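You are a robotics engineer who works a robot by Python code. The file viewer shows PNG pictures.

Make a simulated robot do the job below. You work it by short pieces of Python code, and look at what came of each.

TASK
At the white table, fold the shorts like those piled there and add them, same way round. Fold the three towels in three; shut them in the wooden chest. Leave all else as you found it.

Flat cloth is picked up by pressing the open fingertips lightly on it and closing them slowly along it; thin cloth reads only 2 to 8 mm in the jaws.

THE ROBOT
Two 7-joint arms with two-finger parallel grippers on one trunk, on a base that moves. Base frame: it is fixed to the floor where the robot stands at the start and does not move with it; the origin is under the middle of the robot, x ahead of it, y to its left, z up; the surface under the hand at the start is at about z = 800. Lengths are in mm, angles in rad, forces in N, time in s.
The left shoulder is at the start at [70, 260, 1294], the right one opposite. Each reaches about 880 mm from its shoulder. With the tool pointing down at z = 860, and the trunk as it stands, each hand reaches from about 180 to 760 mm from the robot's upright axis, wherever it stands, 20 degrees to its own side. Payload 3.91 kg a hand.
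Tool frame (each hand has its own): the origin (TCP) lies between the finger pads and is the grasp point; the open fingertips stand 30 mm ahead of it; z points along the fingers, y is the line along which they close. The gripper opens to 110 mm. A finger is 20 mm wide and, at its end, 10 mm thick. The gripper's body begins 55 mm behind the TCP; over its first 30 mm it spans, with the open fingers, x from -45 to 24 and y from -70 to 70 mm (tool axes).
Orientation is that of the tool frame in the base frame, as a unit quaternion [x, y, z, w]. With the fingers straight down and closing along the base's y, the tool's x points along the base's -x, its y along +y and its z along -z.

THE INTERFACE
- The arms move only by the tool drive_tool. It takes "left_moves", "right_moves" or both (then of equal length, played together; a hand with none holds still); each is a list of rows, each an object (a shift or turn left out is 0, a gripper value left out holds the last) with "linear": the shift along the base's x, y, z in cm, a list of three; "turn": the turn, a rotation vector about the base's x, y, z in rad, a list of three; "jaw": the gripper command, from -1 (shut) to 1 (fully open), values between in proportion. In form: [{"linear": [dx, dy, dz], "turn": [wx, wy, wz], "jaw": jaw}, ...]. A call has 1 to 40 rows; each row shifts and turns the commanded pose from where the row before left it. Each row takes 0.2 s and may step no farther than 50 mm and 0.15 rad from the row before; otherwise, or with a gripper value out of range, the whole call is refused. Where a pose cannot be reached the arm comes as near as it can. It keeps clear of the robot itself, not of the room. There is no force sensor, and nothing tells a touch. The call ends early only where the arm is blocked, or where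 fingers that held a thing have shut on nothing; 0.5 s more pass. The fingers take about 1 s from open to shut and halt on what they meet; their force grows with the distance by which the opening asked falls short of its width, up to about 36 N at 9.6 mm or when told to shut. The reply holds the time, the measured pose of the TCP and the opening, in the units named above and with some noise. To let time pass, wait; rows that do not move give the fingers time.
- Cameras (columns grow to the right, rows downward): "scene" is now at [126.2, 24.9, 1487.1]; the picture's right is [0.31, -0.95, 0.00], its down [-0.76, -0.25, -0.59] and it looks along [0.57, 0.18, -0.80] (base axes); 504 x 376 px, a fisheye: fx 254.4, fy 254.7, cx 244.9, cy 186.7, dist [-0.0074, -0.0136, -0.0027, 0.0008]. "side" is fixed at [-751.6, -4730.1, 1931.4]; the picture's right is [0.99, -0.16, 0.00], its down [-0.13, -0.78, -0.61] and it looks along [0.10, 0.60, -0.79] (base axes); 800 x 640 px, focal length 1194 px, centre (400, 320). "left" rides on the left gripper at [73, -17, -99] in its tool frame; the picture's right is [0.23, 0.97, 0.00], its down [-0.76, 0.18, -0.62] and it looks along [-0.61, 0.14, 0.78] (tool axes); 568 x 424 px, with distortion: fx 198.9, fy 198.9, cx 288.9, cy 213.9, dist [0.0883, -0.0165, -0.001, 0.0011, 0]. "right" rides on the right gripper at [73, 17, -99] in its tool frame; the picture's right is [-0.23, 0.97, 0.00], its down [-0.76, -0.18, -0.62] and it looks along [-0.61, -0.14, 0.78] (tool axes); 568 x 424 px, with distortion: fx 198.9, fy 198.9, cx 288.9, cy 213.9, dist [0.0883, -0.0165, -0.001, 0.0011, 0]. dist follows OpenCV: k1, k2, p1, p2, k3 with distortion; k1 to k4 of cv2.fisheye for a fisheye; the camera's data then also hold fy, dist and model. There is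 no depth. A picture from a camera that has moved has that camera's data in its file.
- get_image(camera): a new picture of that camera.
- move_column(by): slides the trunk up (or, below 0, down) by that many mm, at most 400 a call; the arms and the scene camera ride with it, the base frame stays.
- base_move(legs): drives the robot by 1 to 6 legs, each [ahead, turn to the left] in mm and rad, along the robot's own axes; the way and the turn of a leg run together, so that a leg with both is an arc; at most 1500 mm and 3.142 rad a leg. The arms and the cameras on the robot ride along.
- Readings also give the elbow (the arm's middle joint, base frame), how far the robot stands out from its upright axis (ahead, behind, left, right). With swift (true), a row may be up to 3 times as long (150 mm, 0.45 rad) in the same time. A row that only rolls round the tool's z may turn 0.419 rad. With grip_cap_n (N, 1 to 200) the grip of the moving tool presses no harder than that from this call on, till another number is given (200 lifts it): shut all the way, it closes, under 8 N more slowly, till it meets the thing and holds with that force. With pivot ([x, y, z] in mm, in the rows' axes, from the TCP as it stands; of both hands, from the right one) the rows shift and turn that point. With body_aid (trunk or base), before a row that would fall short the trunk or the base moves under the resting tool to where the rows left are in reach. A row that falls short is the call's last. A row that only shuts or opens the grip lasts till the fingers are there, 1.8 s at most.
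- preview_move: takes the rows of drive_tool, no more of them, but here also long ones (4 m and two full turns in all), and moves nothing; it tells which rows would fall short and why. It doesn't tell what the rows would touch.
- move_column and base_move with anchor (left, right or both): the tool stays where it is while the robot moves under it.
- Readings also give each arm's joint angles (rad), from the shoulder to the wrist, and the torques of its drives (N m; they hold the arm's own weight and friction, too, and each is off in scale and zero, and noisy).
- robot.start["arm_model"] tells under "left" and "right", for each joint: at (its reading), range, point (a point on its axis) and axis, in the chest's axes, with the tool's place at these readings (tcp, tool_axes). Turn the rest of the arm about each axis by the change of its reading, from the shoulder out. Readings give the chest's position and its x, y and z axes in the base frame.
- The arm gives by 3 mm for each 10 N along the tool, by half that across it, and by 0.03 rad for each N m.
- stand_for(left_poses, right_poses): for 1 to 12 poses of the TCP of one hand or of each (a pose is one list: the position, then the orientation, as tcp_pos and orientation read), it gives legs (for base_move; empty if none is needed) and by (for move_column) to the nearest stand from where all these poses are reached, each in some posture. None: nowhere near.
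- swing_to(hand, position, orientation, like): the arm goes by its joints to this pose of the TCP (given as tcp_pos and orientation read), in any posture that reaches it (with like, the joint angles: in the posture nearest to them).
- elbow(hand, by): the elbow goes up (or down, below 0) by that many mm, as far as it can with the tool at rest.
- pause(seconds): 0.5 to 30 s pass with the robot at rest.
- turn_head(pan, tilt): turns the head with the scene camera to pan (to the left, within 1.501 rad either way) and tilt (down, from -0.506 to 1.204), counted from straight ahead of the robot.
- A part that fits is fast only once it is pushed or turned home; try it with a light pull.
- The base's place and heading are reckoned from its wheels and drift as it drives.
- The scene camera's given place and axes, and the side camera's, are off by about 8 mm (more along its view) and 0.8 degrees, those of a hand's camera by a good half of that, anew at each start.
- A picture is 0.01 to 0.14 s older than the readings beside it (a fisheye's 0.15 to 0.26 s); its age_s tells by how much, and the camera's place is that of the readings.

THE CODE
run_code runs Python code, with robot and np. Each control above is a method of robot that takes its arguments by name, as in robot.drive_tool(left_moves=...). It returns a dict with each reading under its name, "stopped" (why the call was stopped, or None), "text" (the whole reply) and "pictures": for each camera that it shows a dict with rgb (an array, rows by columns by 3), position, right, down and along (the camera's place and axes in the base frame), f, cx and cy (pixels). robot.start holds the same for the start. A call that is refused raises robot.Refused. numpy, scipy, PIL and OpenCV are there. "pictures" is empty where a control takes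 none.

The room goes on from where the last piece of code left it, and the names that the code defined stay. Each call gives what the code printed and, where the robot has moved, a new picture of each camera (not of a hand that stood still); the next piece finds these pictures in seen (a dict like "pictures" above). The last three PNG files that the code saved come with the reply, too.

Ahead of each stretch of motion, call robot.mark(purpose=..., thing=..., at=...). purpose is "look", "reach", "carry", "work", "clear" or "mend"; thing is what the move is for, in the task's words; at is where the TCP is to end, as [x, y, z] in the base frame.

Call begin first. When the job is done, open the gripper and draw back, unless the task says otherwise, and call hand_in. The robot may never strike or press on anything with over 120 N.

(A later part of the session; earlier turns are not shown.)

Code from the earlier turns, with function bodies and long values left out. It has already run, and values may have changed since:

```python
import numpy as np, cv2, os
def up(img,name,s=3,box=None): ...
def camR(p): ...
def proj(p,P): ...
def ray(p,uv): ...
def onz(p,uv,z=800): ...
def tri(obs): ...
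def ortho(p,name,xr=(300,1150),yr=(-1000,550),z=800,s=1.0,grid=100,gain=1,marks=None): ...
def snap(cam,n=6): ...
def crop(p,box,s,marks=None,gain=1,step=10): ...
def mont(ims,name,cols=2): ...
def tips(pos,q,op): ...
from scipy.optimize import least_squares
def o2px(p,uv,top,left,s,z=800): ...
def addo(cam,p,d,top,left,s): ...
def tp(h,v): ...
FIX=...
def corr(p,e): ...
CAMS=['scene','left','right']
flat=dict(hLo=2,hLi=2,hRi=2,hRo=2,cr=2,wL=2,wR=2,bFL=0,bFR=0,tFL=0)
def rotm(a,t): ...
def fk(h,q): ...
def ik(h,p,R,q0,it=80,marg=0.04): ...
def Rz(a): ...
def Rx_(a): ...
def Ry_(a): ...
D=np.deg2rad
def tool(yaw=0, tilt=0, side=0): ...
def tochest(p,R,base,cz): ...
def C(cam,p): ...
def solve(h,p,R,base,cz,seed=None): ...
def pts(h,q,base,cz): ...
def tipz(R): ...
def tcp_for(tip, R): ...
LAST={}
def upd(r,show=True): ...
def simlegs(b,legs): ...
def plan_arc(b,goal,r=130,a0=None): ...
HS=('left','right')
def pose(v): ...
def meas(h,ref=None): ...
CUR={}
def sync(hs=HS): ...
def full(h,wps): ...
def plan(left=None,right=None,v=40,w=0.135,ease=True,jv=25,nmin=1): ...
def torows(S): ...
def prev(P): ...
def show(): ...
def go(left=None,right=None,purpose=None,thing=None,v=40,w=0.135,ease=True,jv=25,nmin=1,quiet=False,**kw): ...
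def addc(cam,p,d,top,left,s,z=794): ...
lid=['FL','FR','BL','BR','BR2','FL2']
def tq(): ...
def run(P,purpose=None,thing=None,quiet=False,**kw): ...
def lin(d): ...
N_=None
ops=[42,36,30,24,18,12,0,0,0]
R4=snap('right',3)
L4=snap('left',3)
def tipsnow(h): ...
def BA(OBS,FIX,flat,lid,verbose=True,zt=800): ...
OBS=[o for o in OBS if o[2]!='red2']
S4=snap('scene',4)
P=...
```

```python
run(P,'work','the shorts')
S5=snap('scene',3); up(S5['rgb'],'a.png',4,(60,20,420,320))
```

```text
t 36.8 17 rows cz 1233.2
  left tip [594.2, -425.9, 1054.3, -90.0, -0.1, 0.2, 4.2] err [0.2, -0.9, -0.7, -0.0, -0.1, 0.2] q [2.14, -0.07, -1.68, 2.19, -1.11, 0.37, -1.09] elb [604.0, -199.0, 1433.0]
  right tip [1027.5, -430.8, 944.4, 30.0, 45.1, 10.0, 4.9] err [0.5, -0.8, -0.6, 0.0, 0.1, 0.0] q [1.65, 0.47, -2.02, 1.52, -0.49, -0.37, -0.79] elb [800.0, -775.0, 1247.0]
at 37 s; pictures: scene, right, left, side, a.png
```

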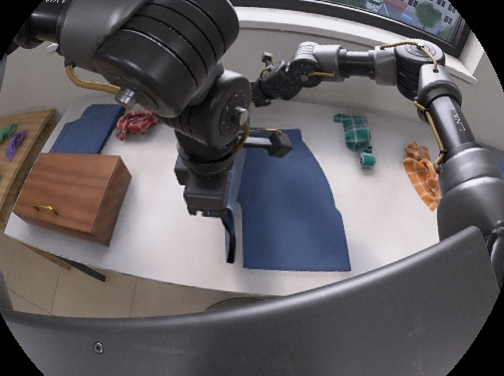

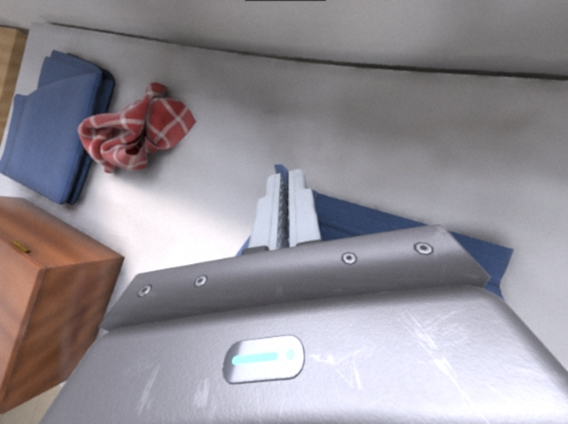

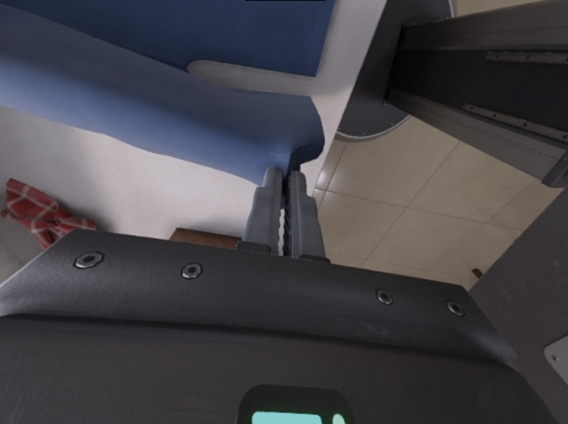

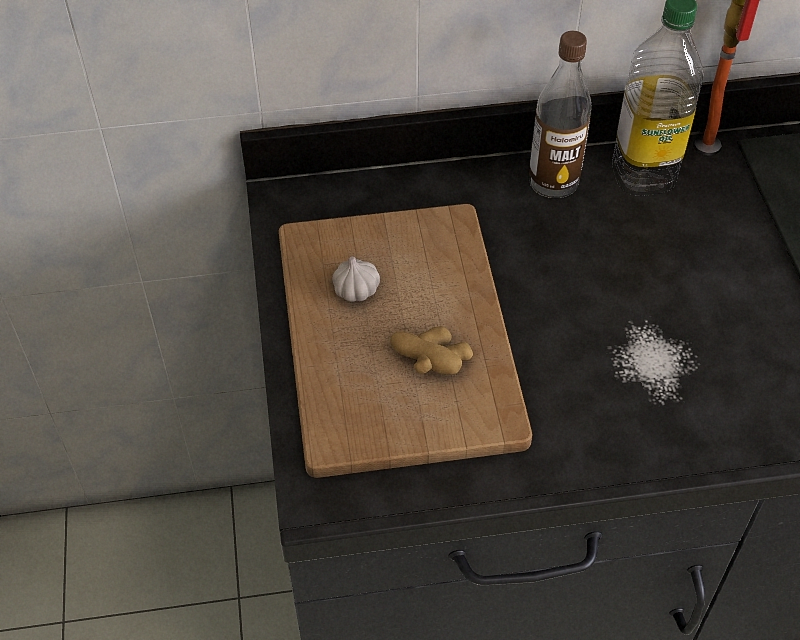

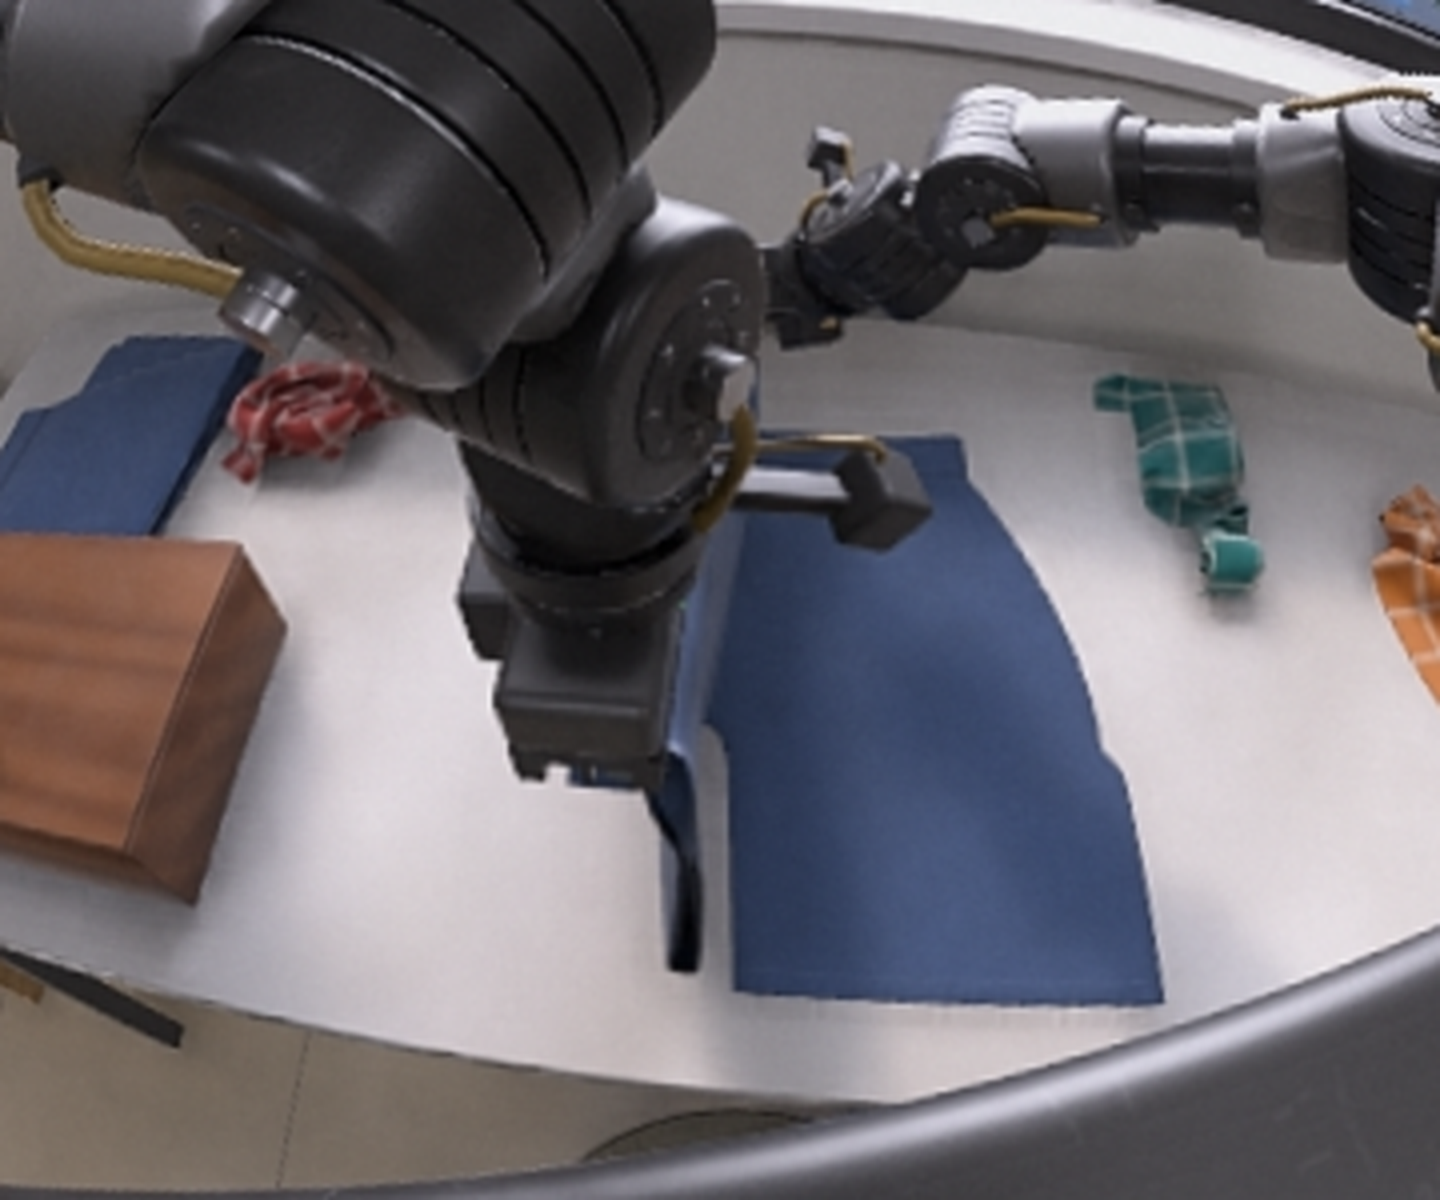

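```python
L5=seen['left']; R5=seen['right']; b=LAST['robot x, y, heading']
for uv in[(403,24),(388,102),(546,186),(481,12)]:
    print(uv,[np.round(Rz(-b[2])@(onz(C('left',L5),uv,z)[0]-[b[0],b[1],0])).tolist() for z in(250,600,800,900,1000)])
def chk(h,v,base,cz,seed=None):
    p,R=pose(v); q,e=solve(h,p,R,base,cz,seed); return round(e),np.round(q,2).tolist(),np.round(pts(h,q,base,cz)[1]).tolist()
for hd in(-5,-12,-20):
    base=(b[0],b[1],D(hd)); print(hd)
    for h,v in[('left',(594,-705,825,-90,0,0)),('left',(594,-705,825,-90,-15,0)),('right',CUR['right']),('right',(1027,-590,835,20,45,15)),('right',(1027,-590,835,20,45,30))]:
        print(' ',h,chk(h,v,base,1233,np.array(LAST[h+'_joint angles'])))
```

```text
(403, 24) [[-58.0, -113.0, 250.0], [80.0, -101.0, 600.0], [159.0, -93.0, 800.0], [199.0, -90.0, 900.0], [238.0, -86.0, 1000.0]]
(388, 102) [[-73.0, 102.0, 250.0], [71.0, 33.0, 600.0], [153.0, -6.0, 800.0], [194.0, -26.0, 900.0], [235.0, -45.0, 1000.0]]
(546, 186) [[-916.0, 536.0, 250.0], [-454.0, 303.0, 600.0], [-189.0, 170.0, 800.0], [-57.0, 104.0, 900.0], [75.0, 37.0, 1000.0]]
(481, 12) [[-286.0, -119.0, 250.0], [-62.0, -104.0, 600.0], [67.0, -96.0, 800.0], [131.0, -92.0, 900.0], [195.0, -87.0, 1000.0]]
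-5
  left (37, [0.38, -0.36, -1.2, 1.53, 0.51, -1.97, 2.42], [500.0, -420.0, 917.0])
  left (84, [0.44, -0.36, -1.32, 1.39, 0.57, -1.97, 2.42], [518.0, -422.0, 926.0])
  right (0, [1.57, -0.11, -1.98, 0.96, -0.48, -0.06, -0.94], [711.0, -730.0, 1221.0])
  right (0, [1.39, 0.2, -2.04, 1.09, -0.25, -0.14, -0.98], [695.0, -847.0, 1153.0])
  right (0, [1.32, 0.25, -1.96, 1.0, -0.15, 0.09, -0.92], [685.0, -863.0, 1130.0])
-12
  left (8, [1.36, -0.36, -1.76, 1.5, -1.43, -0.19, -1.07], [702.0, -489.0, 1155.0])
  left (64, [1.42, -0.36, -1.83, 1.46, -1.43, -0.01, -1.09], [706.0, -489.0, 1174.0])
  right (0, [1.53, -0.34, -2.0, 0.65, -0.48, 0.11, -1.02], [671.0, -693.0, 1205.0])
  right (0, [1.36, -0.01, -2.03, 0.86, -0.27, -0.0, -1.02], [666.0, -817.0, 1142.0])
  right (0, [1.3, 0.02, -1.97, 0.73, -0.18, 0.24, -0.95], [658.0, -825.0, 1119.0])
-20
  left (0, [1.64, -0.34, -2.08, 1.69, -1.04, 0.0, -0.78], [715.0, -542.0, 1240.0])
  left (26, [1.47, -0.36, -1.9, 1.44, -1.43, 0.08, -0.98], [705.0, -548.0, 1187.0])
  right (49, [1.32, -0.36, -1.37, 0.63, -0.72, -0.19, -1.65], [632.0, -731.0, 1153.0])
  right (0, [1.28, -0.32, -2.09, 0.38, -0.29, 0.27, -1.09], [624.0, -746.0, 1119.0])
  right (8, [1.23, -0.32, -2.29, 0.25, -0.0, 0.53, -0.69], [616.0, -749.0, 1096.0])
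at 37 s; pictures: none, as the robot has not moved
```

```python
for hd,cz in((-12,1233),(-12,1180),(-15,1180),(-15,1233),(-20,1180)):
    base=(b[0],b[1],D(hd)); print(hd,cz)
    for h,v in[('left',(594,-700,825,-90,0,0)),('left',(594,-700,825,-90,10,0)),('left',(594,-600,930,-90,10,0)),('right',CUR['right']),('right',(1027,-590,835,20,45,15))]:
        print(' ',h,chk(h,v,base,cz,np.array(LAST[h+'_joint angles'])))
```

```text
-12 1233
  left (5, [1.36, -0.36, -1.77, 1.51, -1.43, -0.19, -1.05], [702.0, -489.0, 1157.0])
  left (0, [1.6, -0.34, -2.05, 1.74, -0.95, -0.16, -0.89], [717.0, -482.0, 1227.0])
  left (0, [1.83, -0.1, -1.88, 2.22, -1.04, -0.13, -0.66], [750.0, -403.0, 1319.0])
  right (0, [1.53, -0.34, -2.0, 0.65, -0.48, 0.11, -1.02], [671.0, -693.0, 1205.0])
  right (0, [1.36, -0.01, -2.03, 0.86, -0.27, -0.0, -1.02], [666.0, -817.0, 1142.0])
-12 1180
  left (6, [1.51, -0.36, -1.73, 1.61, -1.43, -0.06, -0.96], [709.0, -491.0, 1155.0])
  left (0, [1.71, -0.32, -1.96, 1.81, -0.99, -0.09, -0.82], [718.0, -478.0, 1219.0])
  left (0, [1.94, -0.07, -1.78, 2.25, -1.06, 0.0, -0.61], [741.0, -389.0, 1311.0])
  right (0, [1.63, -0.31, -1.95, 0.73, -0.55, 0.12, -0.97], [674.0, -703.0, 1190.0])
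  right (0, [1.47, 0.04, -2.0, 0.99, -0.35, -0.04, -0.97], [670.0, -836.0, 1129.0])
-15 1180
  left (0, [1.66, -0.36, -1.89, 1.68, -1.21, 0.05, -0.84], [710.0, -512.0, 1203.0])
  left (0, [1.71, -0.28, -1.96, 1.86, -1.0, -0.11, -0.77], [728.0, -486.0, 1219.0])
  left (0, [1.94, -0.03, -1.79, 2.3, -1.06, -0.02, -0.56], [751.0, -400.0, 1312.0])
  right (9, [1.55, -0.36, -1.73, 0.64, -0.65, 0.04, -1.21], [659.0, -702.0, 1170.0])
  right (0, [1.45, -0.05, -2.0, 0.89, -0.35, 0.02, -0.99], [658.0, -821.0, 1124.0])
-15 1233
  left (0, [1.5, -0.36, -1.92, 1.59, -1.24, -0.07, -0.93], [710.0, -512.0, 1199.0])
  left (0, [1.6, -0.3, -2.05, 1.78, -0.96, -0.19, -0.84], [728.0, -491.0, 1228.0])
  left (0, [1.83, -0.07, -1.89, 2.26, -1.05, -0.16, -0.6], [760.0, -415.0, 1319.0])
  right (13, [1.43, -0.36, -1.67, 0.59, -0.61, -0.02, -1.35], [656.0, -701.0, 1182.0])
  right (0, [1.35, -0.1, -2.04, 0.73, -0.28, 0.07, -1.04], [652.0, -799.0, 1136.0])
-20 1180
  left (0, [1.75, -0.31, -1.99, 1.79, -1.07, 0.07, -0.71], [719.0, -533.0, 1231.0])
  left (0, [1.71, -0.2, -1.97, 1.94, -1.01, -0.15, -0.69], [745.0, -503.0, 1220.0])
  left (0, [1.95, 0.03, -1.8, 2.38, -1.07, -0.04, -0.46], [767.0, -420.0, 1314.0])
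  right (49, [1.44, -0.36, -1.41, 0.66, -0.8, -0.12, -1.51], [638.0, -733.0, 1139.0])
  right (0, [1.42, -0.22, -2.02, 0.66, -0.36, 0.15, -1.03], [636.0, -787.0, 1113.0])
at 37 s; pictures: none, as the robot has not moved
```

```python
robot.mark(purpose='work',thing='the shorts',at=LAST['left_tcp_pos'])
r=upd(robot.base_move(legs=[[0,D(-11)-LAST['robot x, y, heading'][2]]],anchor='both')); sync(); show()
P=plan(left=[(594,-560,985,-90,5,0),(594,-665,875,-90,10,0)],right=[(1027,-510,910,25,45,15),(1027,-565,858,20,45,20)],v=25)
r=prev(P)
if 'every row is in reach' in r['text']:
    run(P,'work','the shorts')
    S6=snap('scene',3); up(S6['rgb'],'a.png',4,(60,20,420,320)); ortho(C('scene',S6),'b.png',xr=(450,1150),yr=(-900,-250),z=802,s=1.4,grid=50)
```

```text
t 40.9 stopped None base [286.4, -495.9, -0.042] cz 1233.4
  left [594.3, -424.4, 1084.6] [0.709, -0.705, 0.001, -0.001] op 4.2 q [2.154, 0.171, -1.691, 2.485, -1.098, 0.33, -0.738] elb [684.0, -219.0, 1439.0]
  right [1011.2, -441.2, 964.8] [0.898, 0.206, 0.347, -0.177] op 4.9 q [1.58, -0.028, -1.974, 1.042, -0.483, -0.11, -0.92] elb [724.0, -737.0, 1225.0]
  left tip [594.4, -424.4, 1054.6, -89.7, 0.0, 0.2, 4.2] err [0.0, 0.0, 0.0, 0.0, 0.0, 0.0] q [2.15, 0.17, -1.69, 2.48, -1.1, 0.33, -0.74] elb [684.0, -219.0, 1439.0]
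  right tip [1027.7, -427.4, 943.9, 30.0, 45.0, 10.1, 4.9] err [0.0, 0.0, 0.0, 0.0, 0.0, 0.0] q [1.58, -0.03, -1.97, 1.04, -0.48, -0.11, -0.92] elb [724.0, -737.0, 1225.0]
14 rows; every row is in reach
t 44.4 14 rows cz 1233.9
  left tip [593.9, -665.0, 875.3, -89.7, 9.8, 0.2, 4.2] err [-0.1, -0.0, 0.3, 0.3, -0.2, 0.2] q [1.67, -0.39, -1.92, 1.78, -1.04, -0.09, -0.95] elb [697.0, -425.0, 1258.0]
  right tip [1026.2, -565.4, 857.5, 20.2, 44.8, 19.8, 4.5] err [-0.8, -0.4, -0.5, 0.2, -0.2, -0.2] q [1.4, 0.28, -1.96, 1.18, -0.28, -0.14, -0.95] elb [707.0, -853.0, 1160.0]
at 45 s; pictures: scene, right, left, side, a.png, b.png
```

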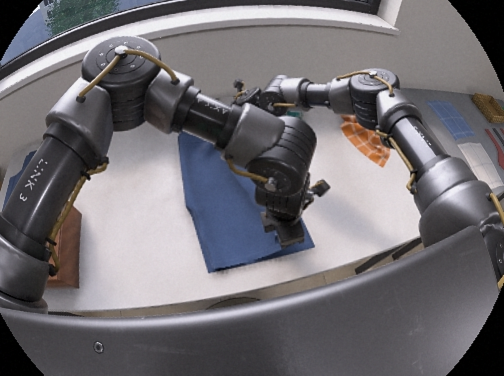

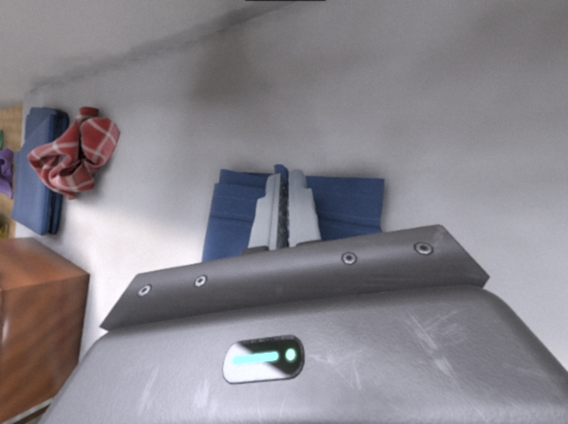

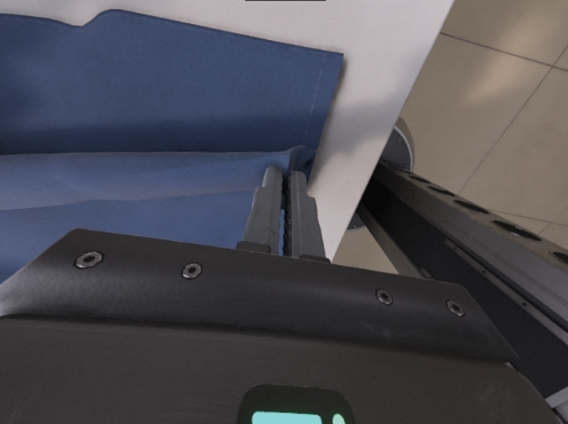

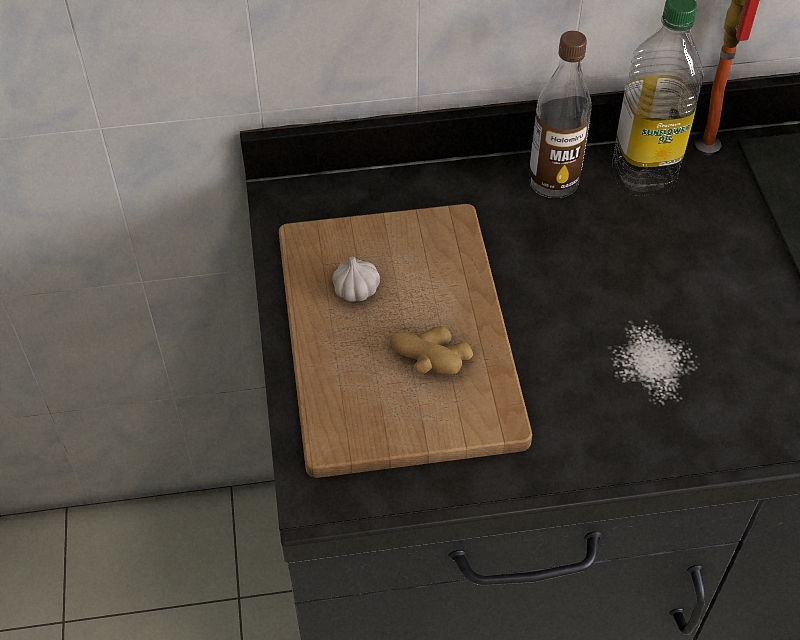

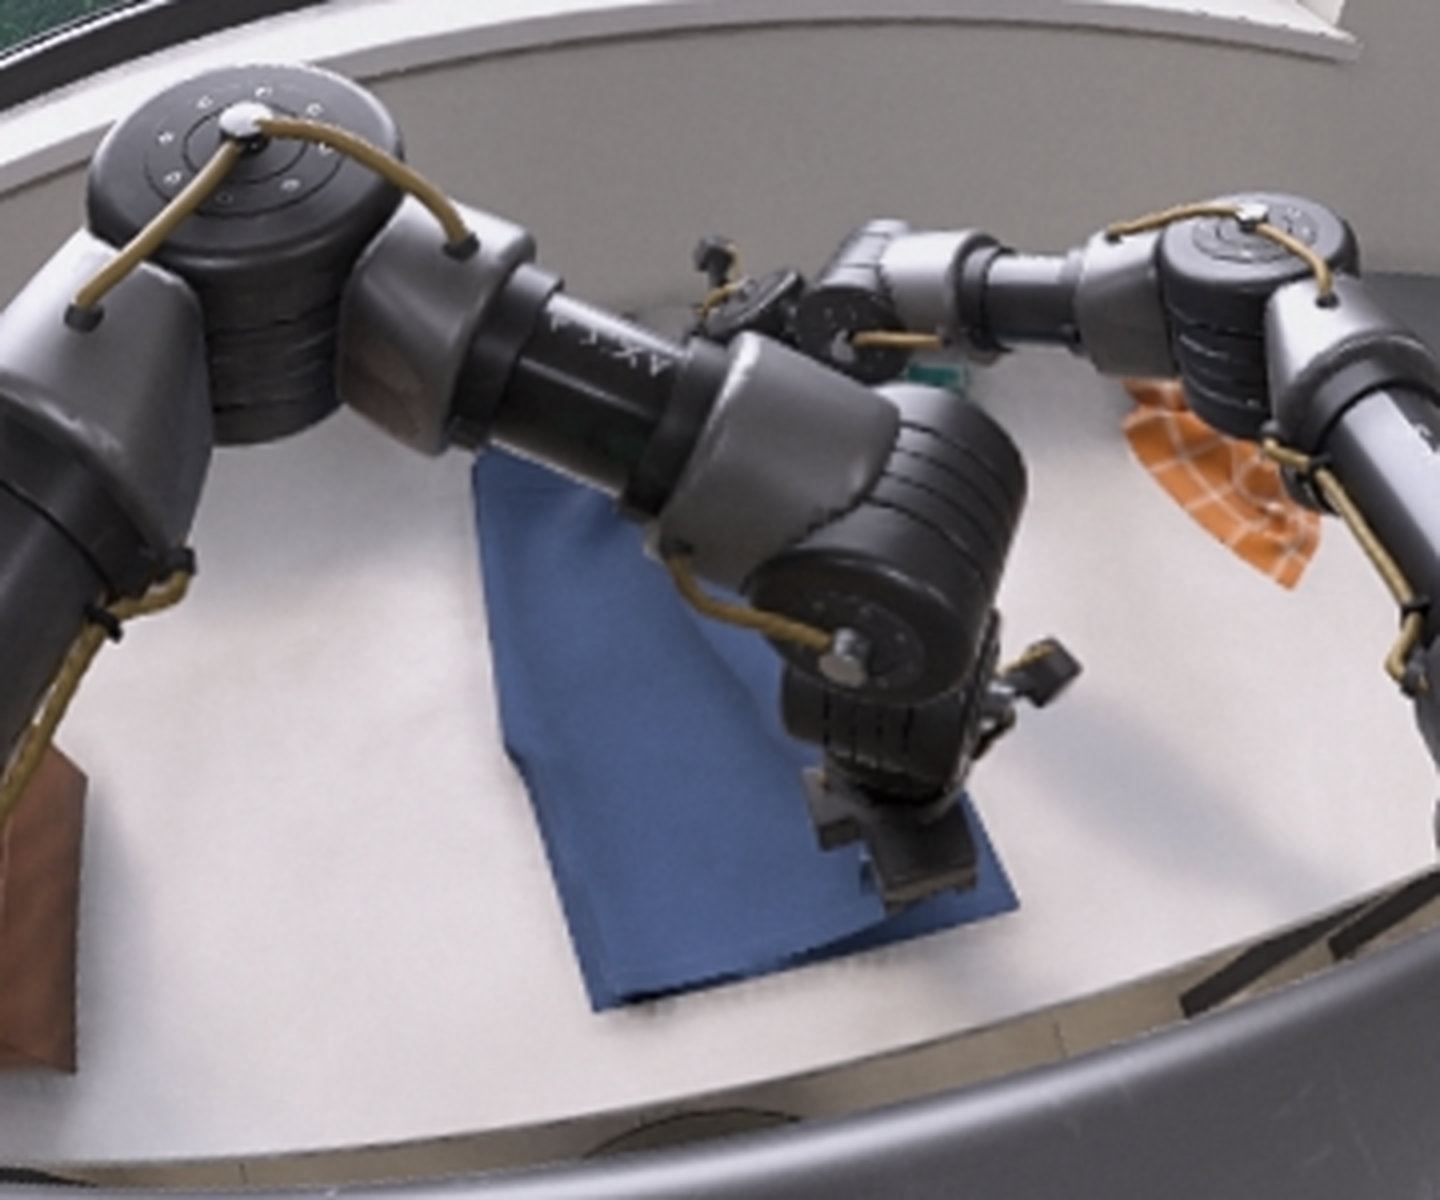

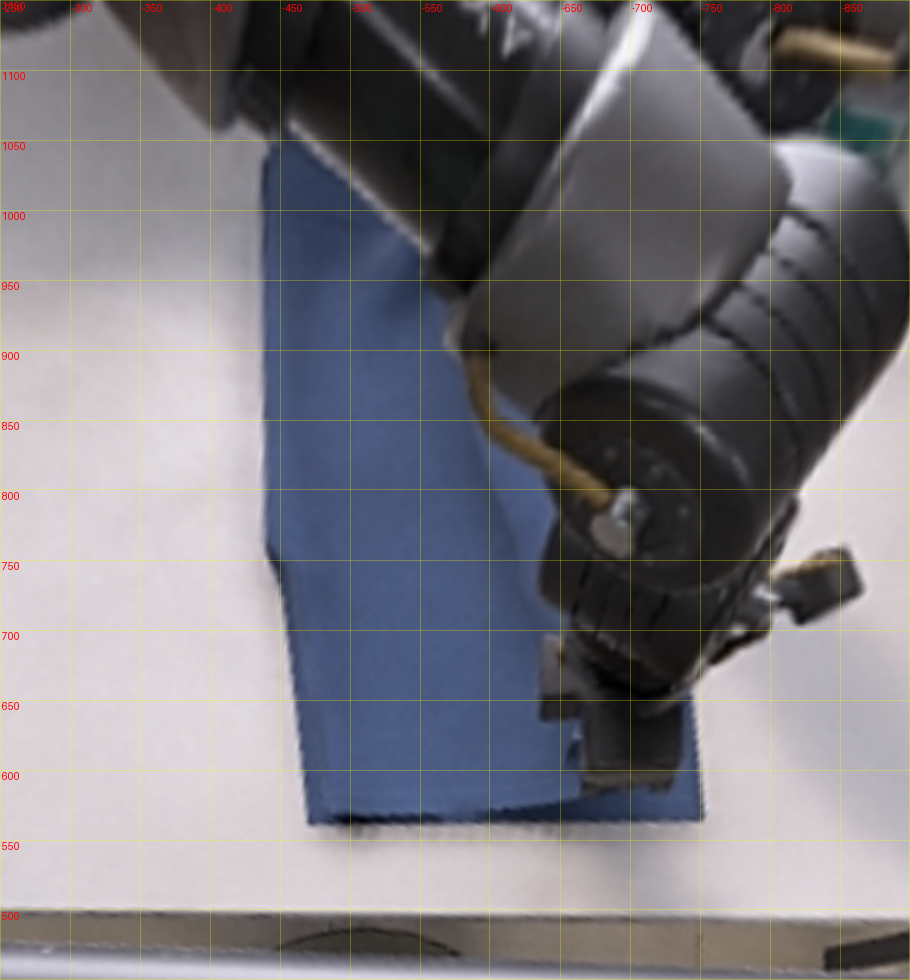

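```python
r=robot.get_image(camera='left'); upd(r); show()
L6=snap('left',3); R6=snap('right',3)
crop(L6,(0,0,420,290),3.4,gain=1.6,step=0).save('a.png')
ortho(C('right',R6),'b.png',xr=(880,1130),yr=(-720,-380),z=806,s=4,grid=25,gain=1.3)
ortho(C('left',L6),'c.png',xr=(500,950),yr=(-820,-420),z=802,s=2.5,grid=25,gain=1.5)
```

```text
t None stopped None base None cz 0
  left tip [593.9, -665.0, 875.3, -89.7, 9.8, 0.2, 4.2] err [-0.1, -0.0, 0.3, 0.3, -0.2, 0.2] q [1.67, -0.39, -1.92, 1.78, -1.04, -0.09, -0.95] elb [697.0, -425.0, 1258.0]
  right tip [1026.2, -565.4, 857.5, 20.2, 44.8, 19.8, 4.5] err [-0.8, -0.4, -0.5, 0.2, -0.2, -0.2] q [1.4, 0.28, -1.96, 1.18, -0.28, -0.14, -0.95] elb [707.0, -853.0, 1160.0]
at 45 s; pictures: a.png, b.png, c.png
```

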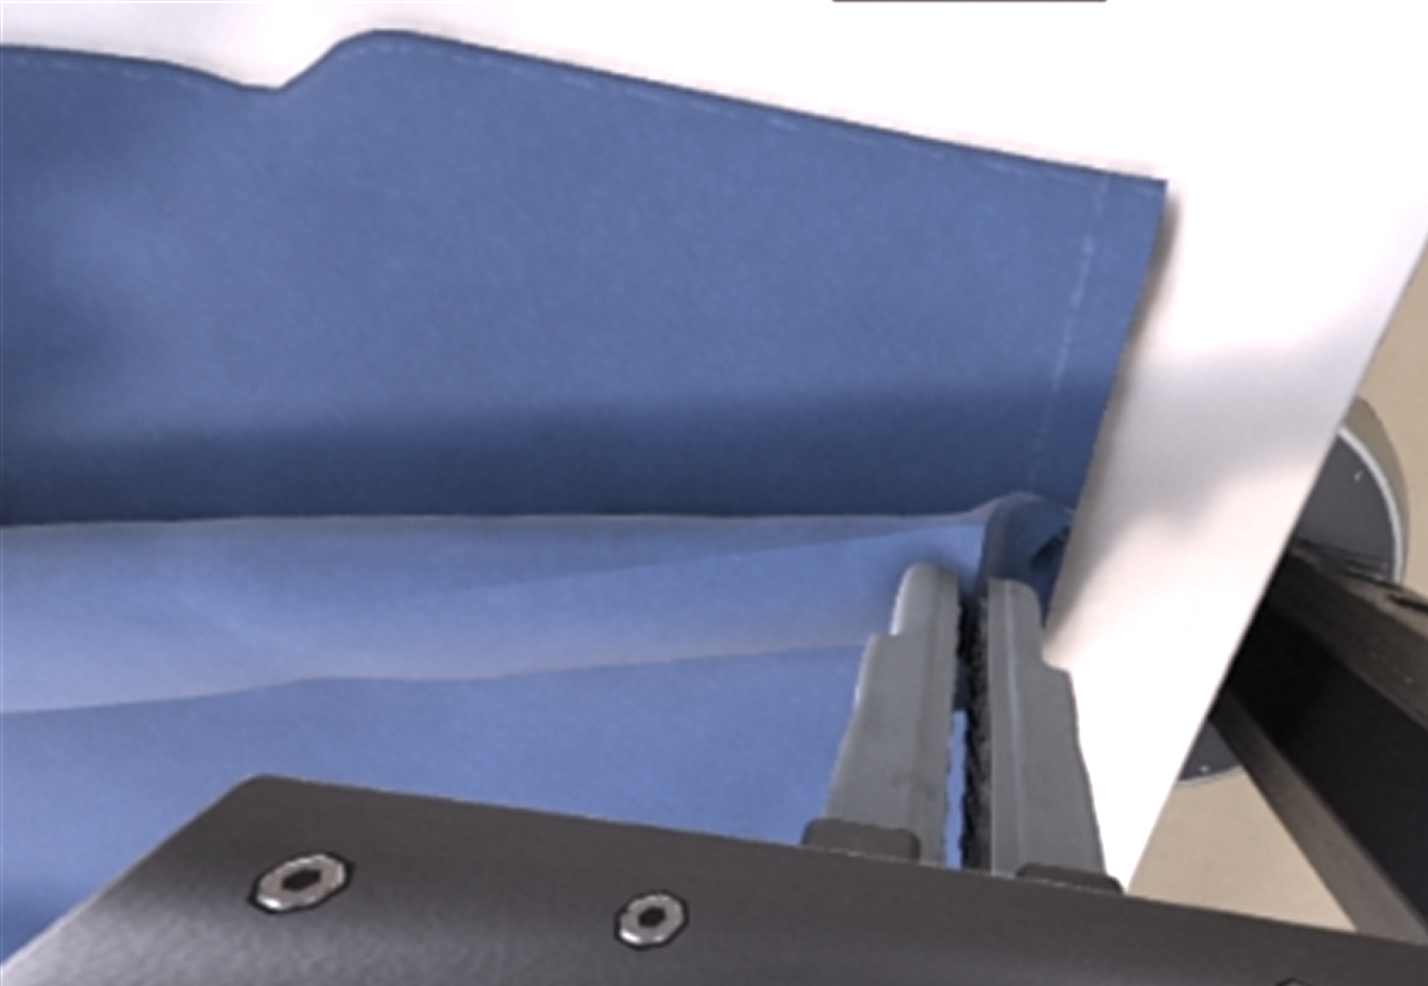

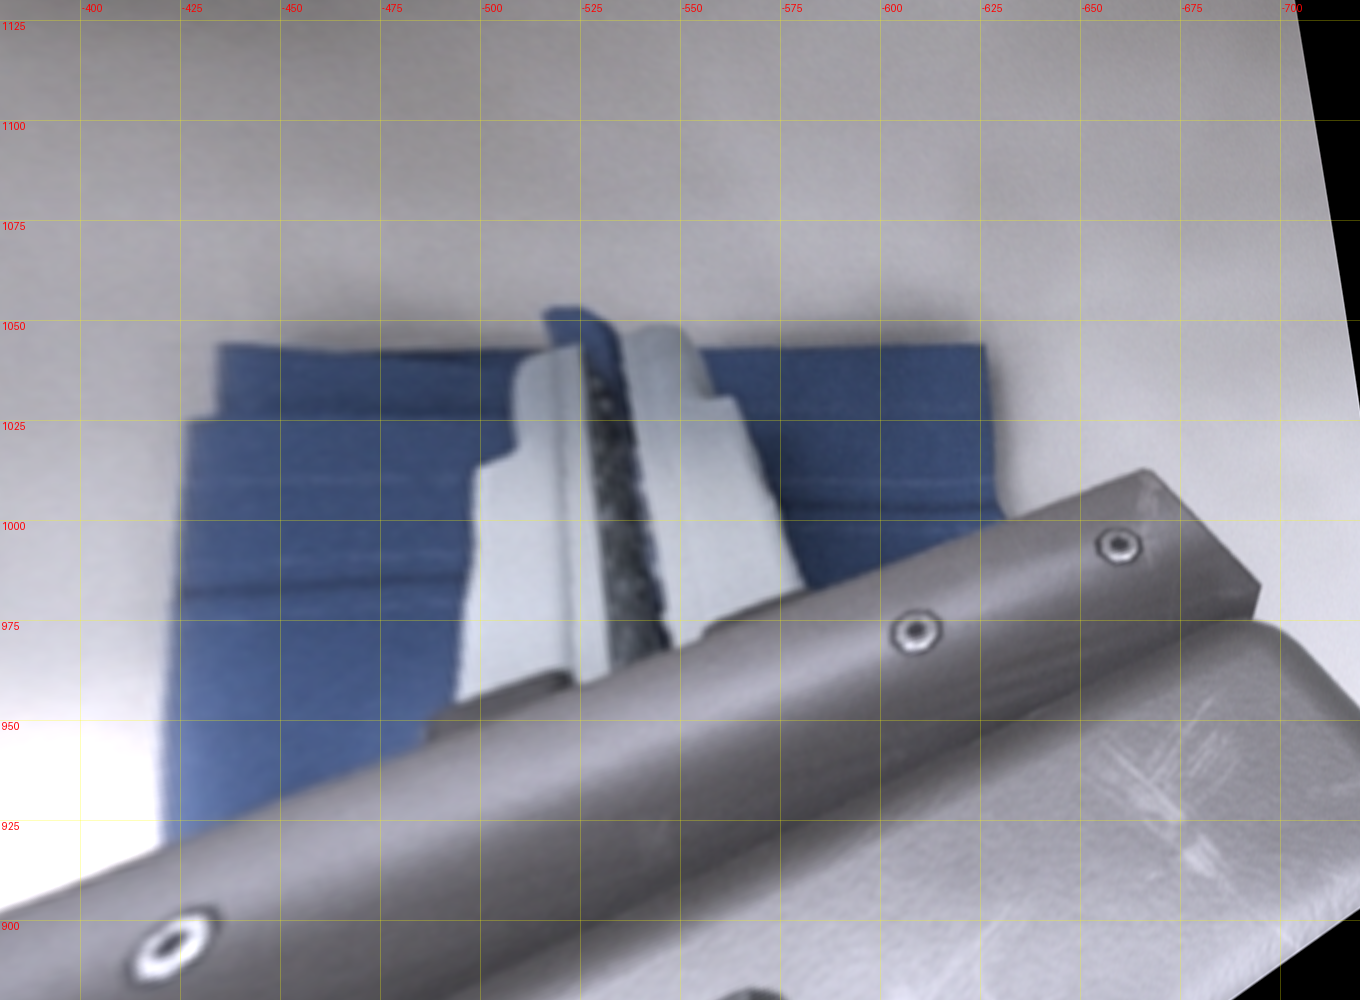

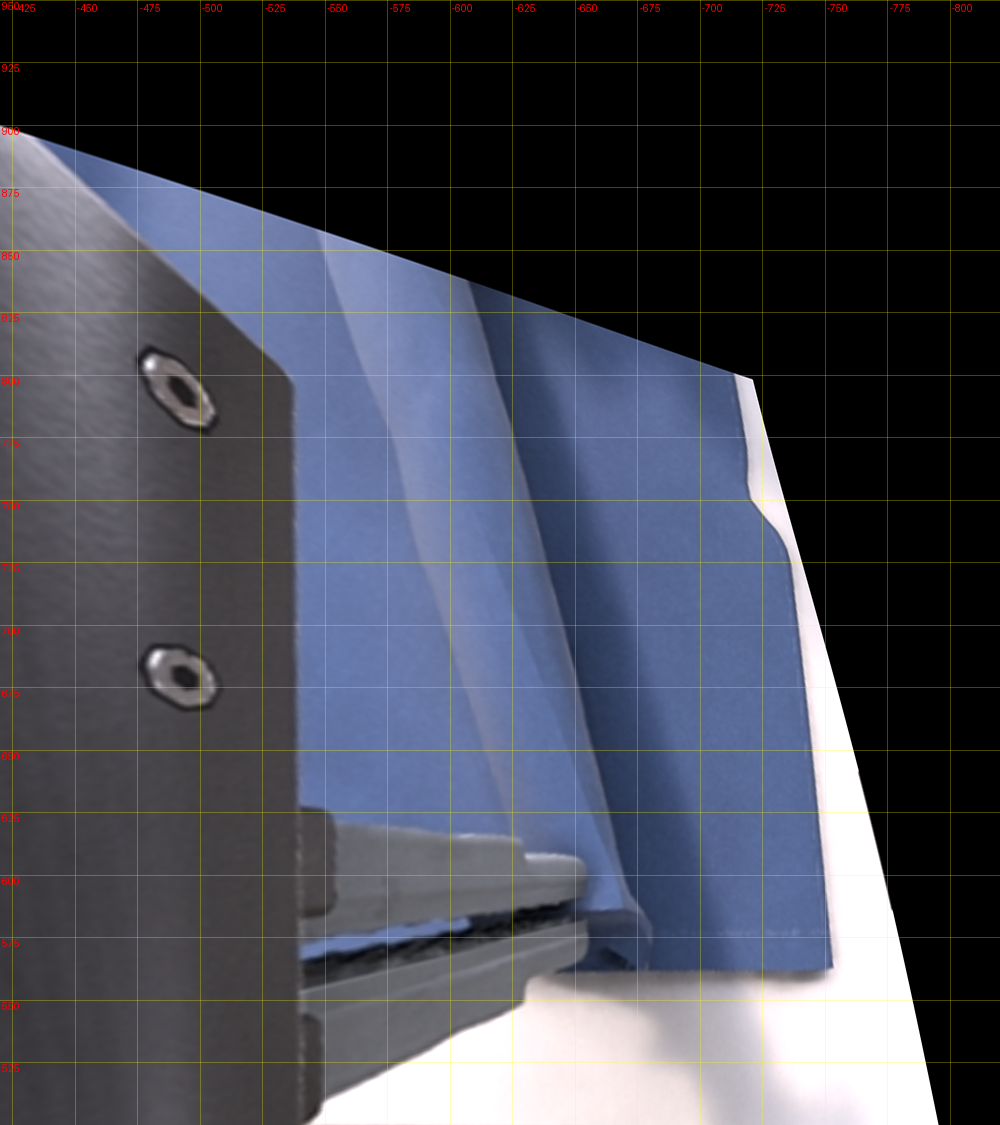

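```python
crop(R5,(0,30,150,220),7,gain=1.5,step=0).save('a.png')
ortho(C('right',R5),'b.png',xr=(820,1220),yr=(20,420),z=820,s=3,grid=50,gain=1.5)
crop(R6,(170,140,400,270),6,gain=1.6,step=0).save('c.png')
```

```text
at 45 s; pictures: a.png, b.png, c.png
```

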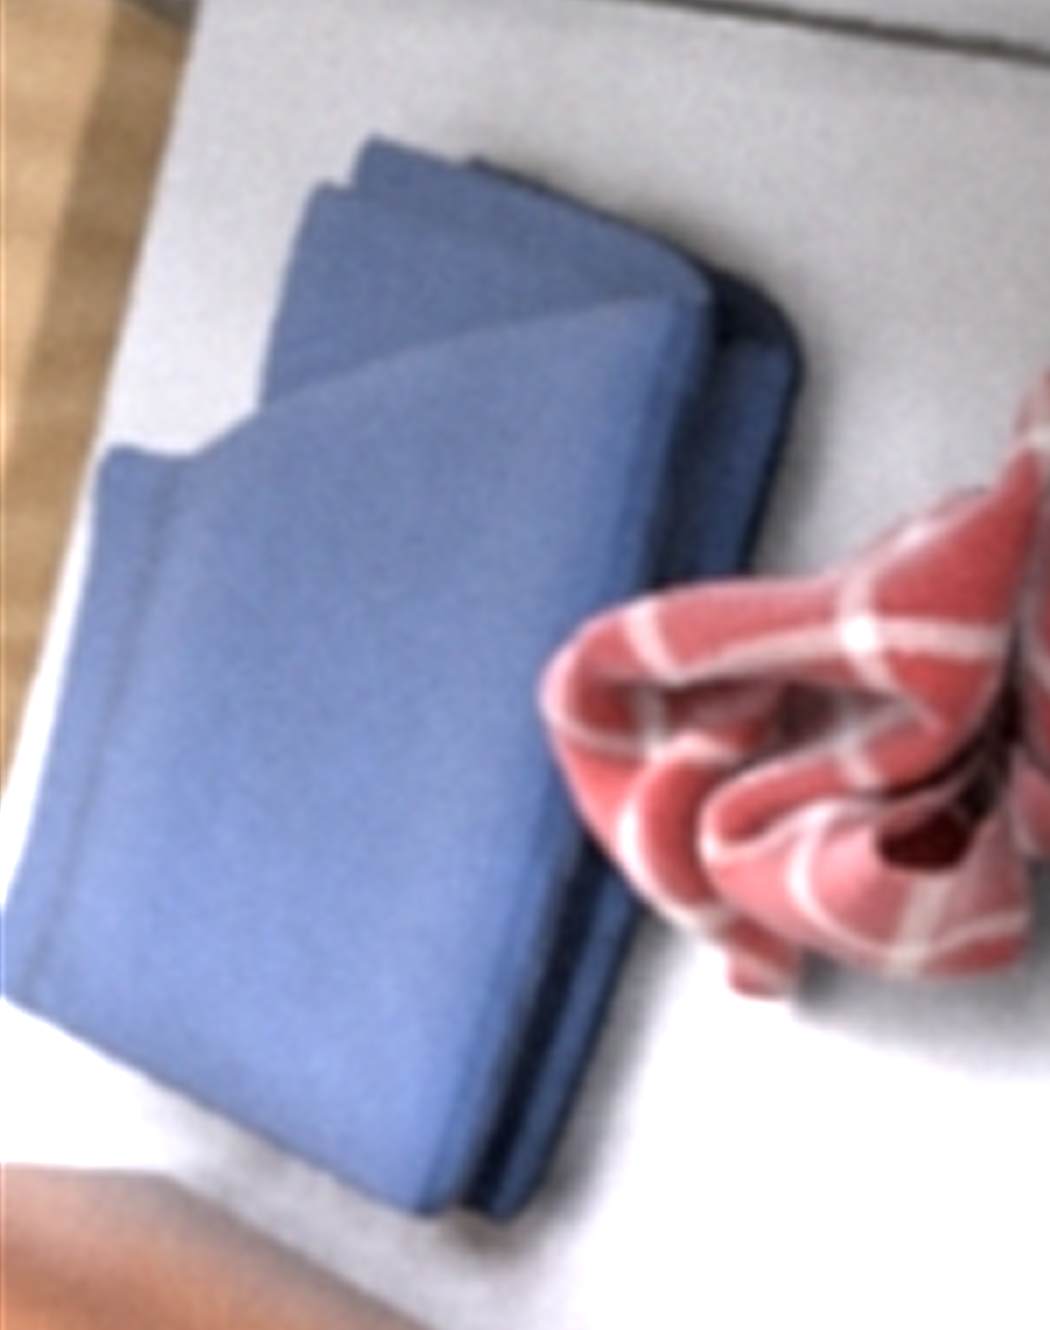

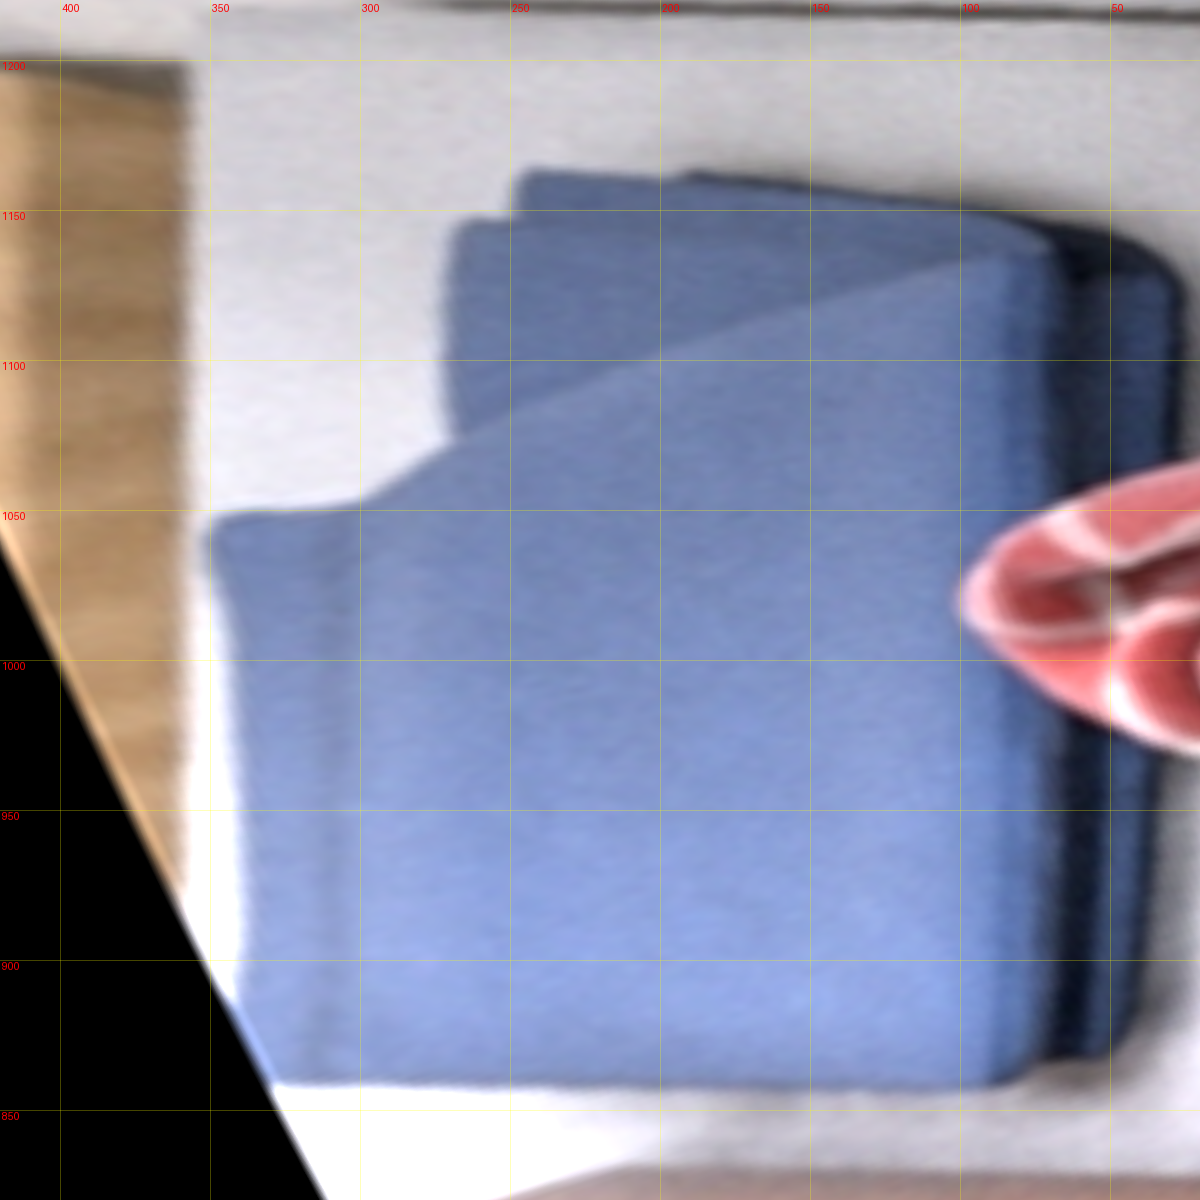

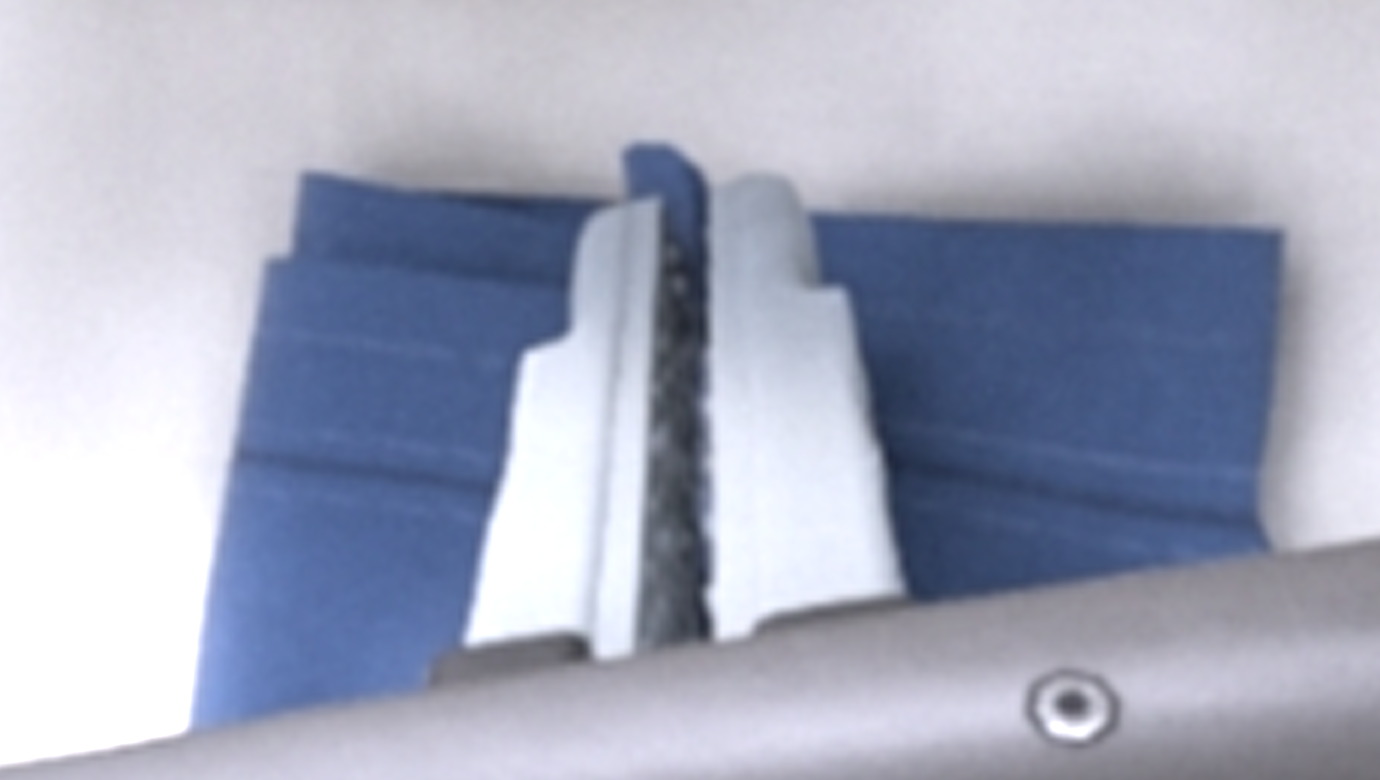

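```python
run(lin(dict(left=[(594,-665,872,N_,N_,N_,45)]*3,right=[(1027,-567,855,N_,N_,N_,45)]*3)),'clear','the shorts',quiet=True)
P=plan(left=[(610,-610,915,-90,15,0,45),(700,-430,960,-90,25,0,50)],right=[(1005,-590,900,15,42,15,45),(850,-690,960,-50,25,0,50)])
r=prev(P)
if 'every row is in reach' in r['text']:
    run(P,'reach','the shorts')
S7=snap('scene',3); up(S7['rgb'],'a.png',4,(60,20,420,320)); ortho(C('scene',S7),'b.png',xr=(450,1150),yr=(-900,-250),z=806,s=1.4,grid=50,gain=1.3)
```

```text
13 rows; every row is in reach
t 48.7 13 rows cz 1233.4
  left tip [700.3, -429.6, 959.7, -90.1, 24.7, 0.0, 49.7] err [0.3, 0.4, -0.3, -0.1, -0.3, 0.0] q [1.74, 0.56, -1.84, 2.25, -0.92, -0.05, -1.44] elb [705.0, -77.0, 1282.0]
  right tip [850.0, -690.3, 960.2, -49.7, 25.0, -0.0, 49.7] err [-0.0, -0.3, 0.2, 0.3, -0.0, -0.0] q [1.92, 0.1, -2.16, 1.73, -1.3, -0.03, 0.83] elb [707.0, -786.0, 1349.0]
at 49 s; pictures: scene, right, left, side, a.png, b.png
```

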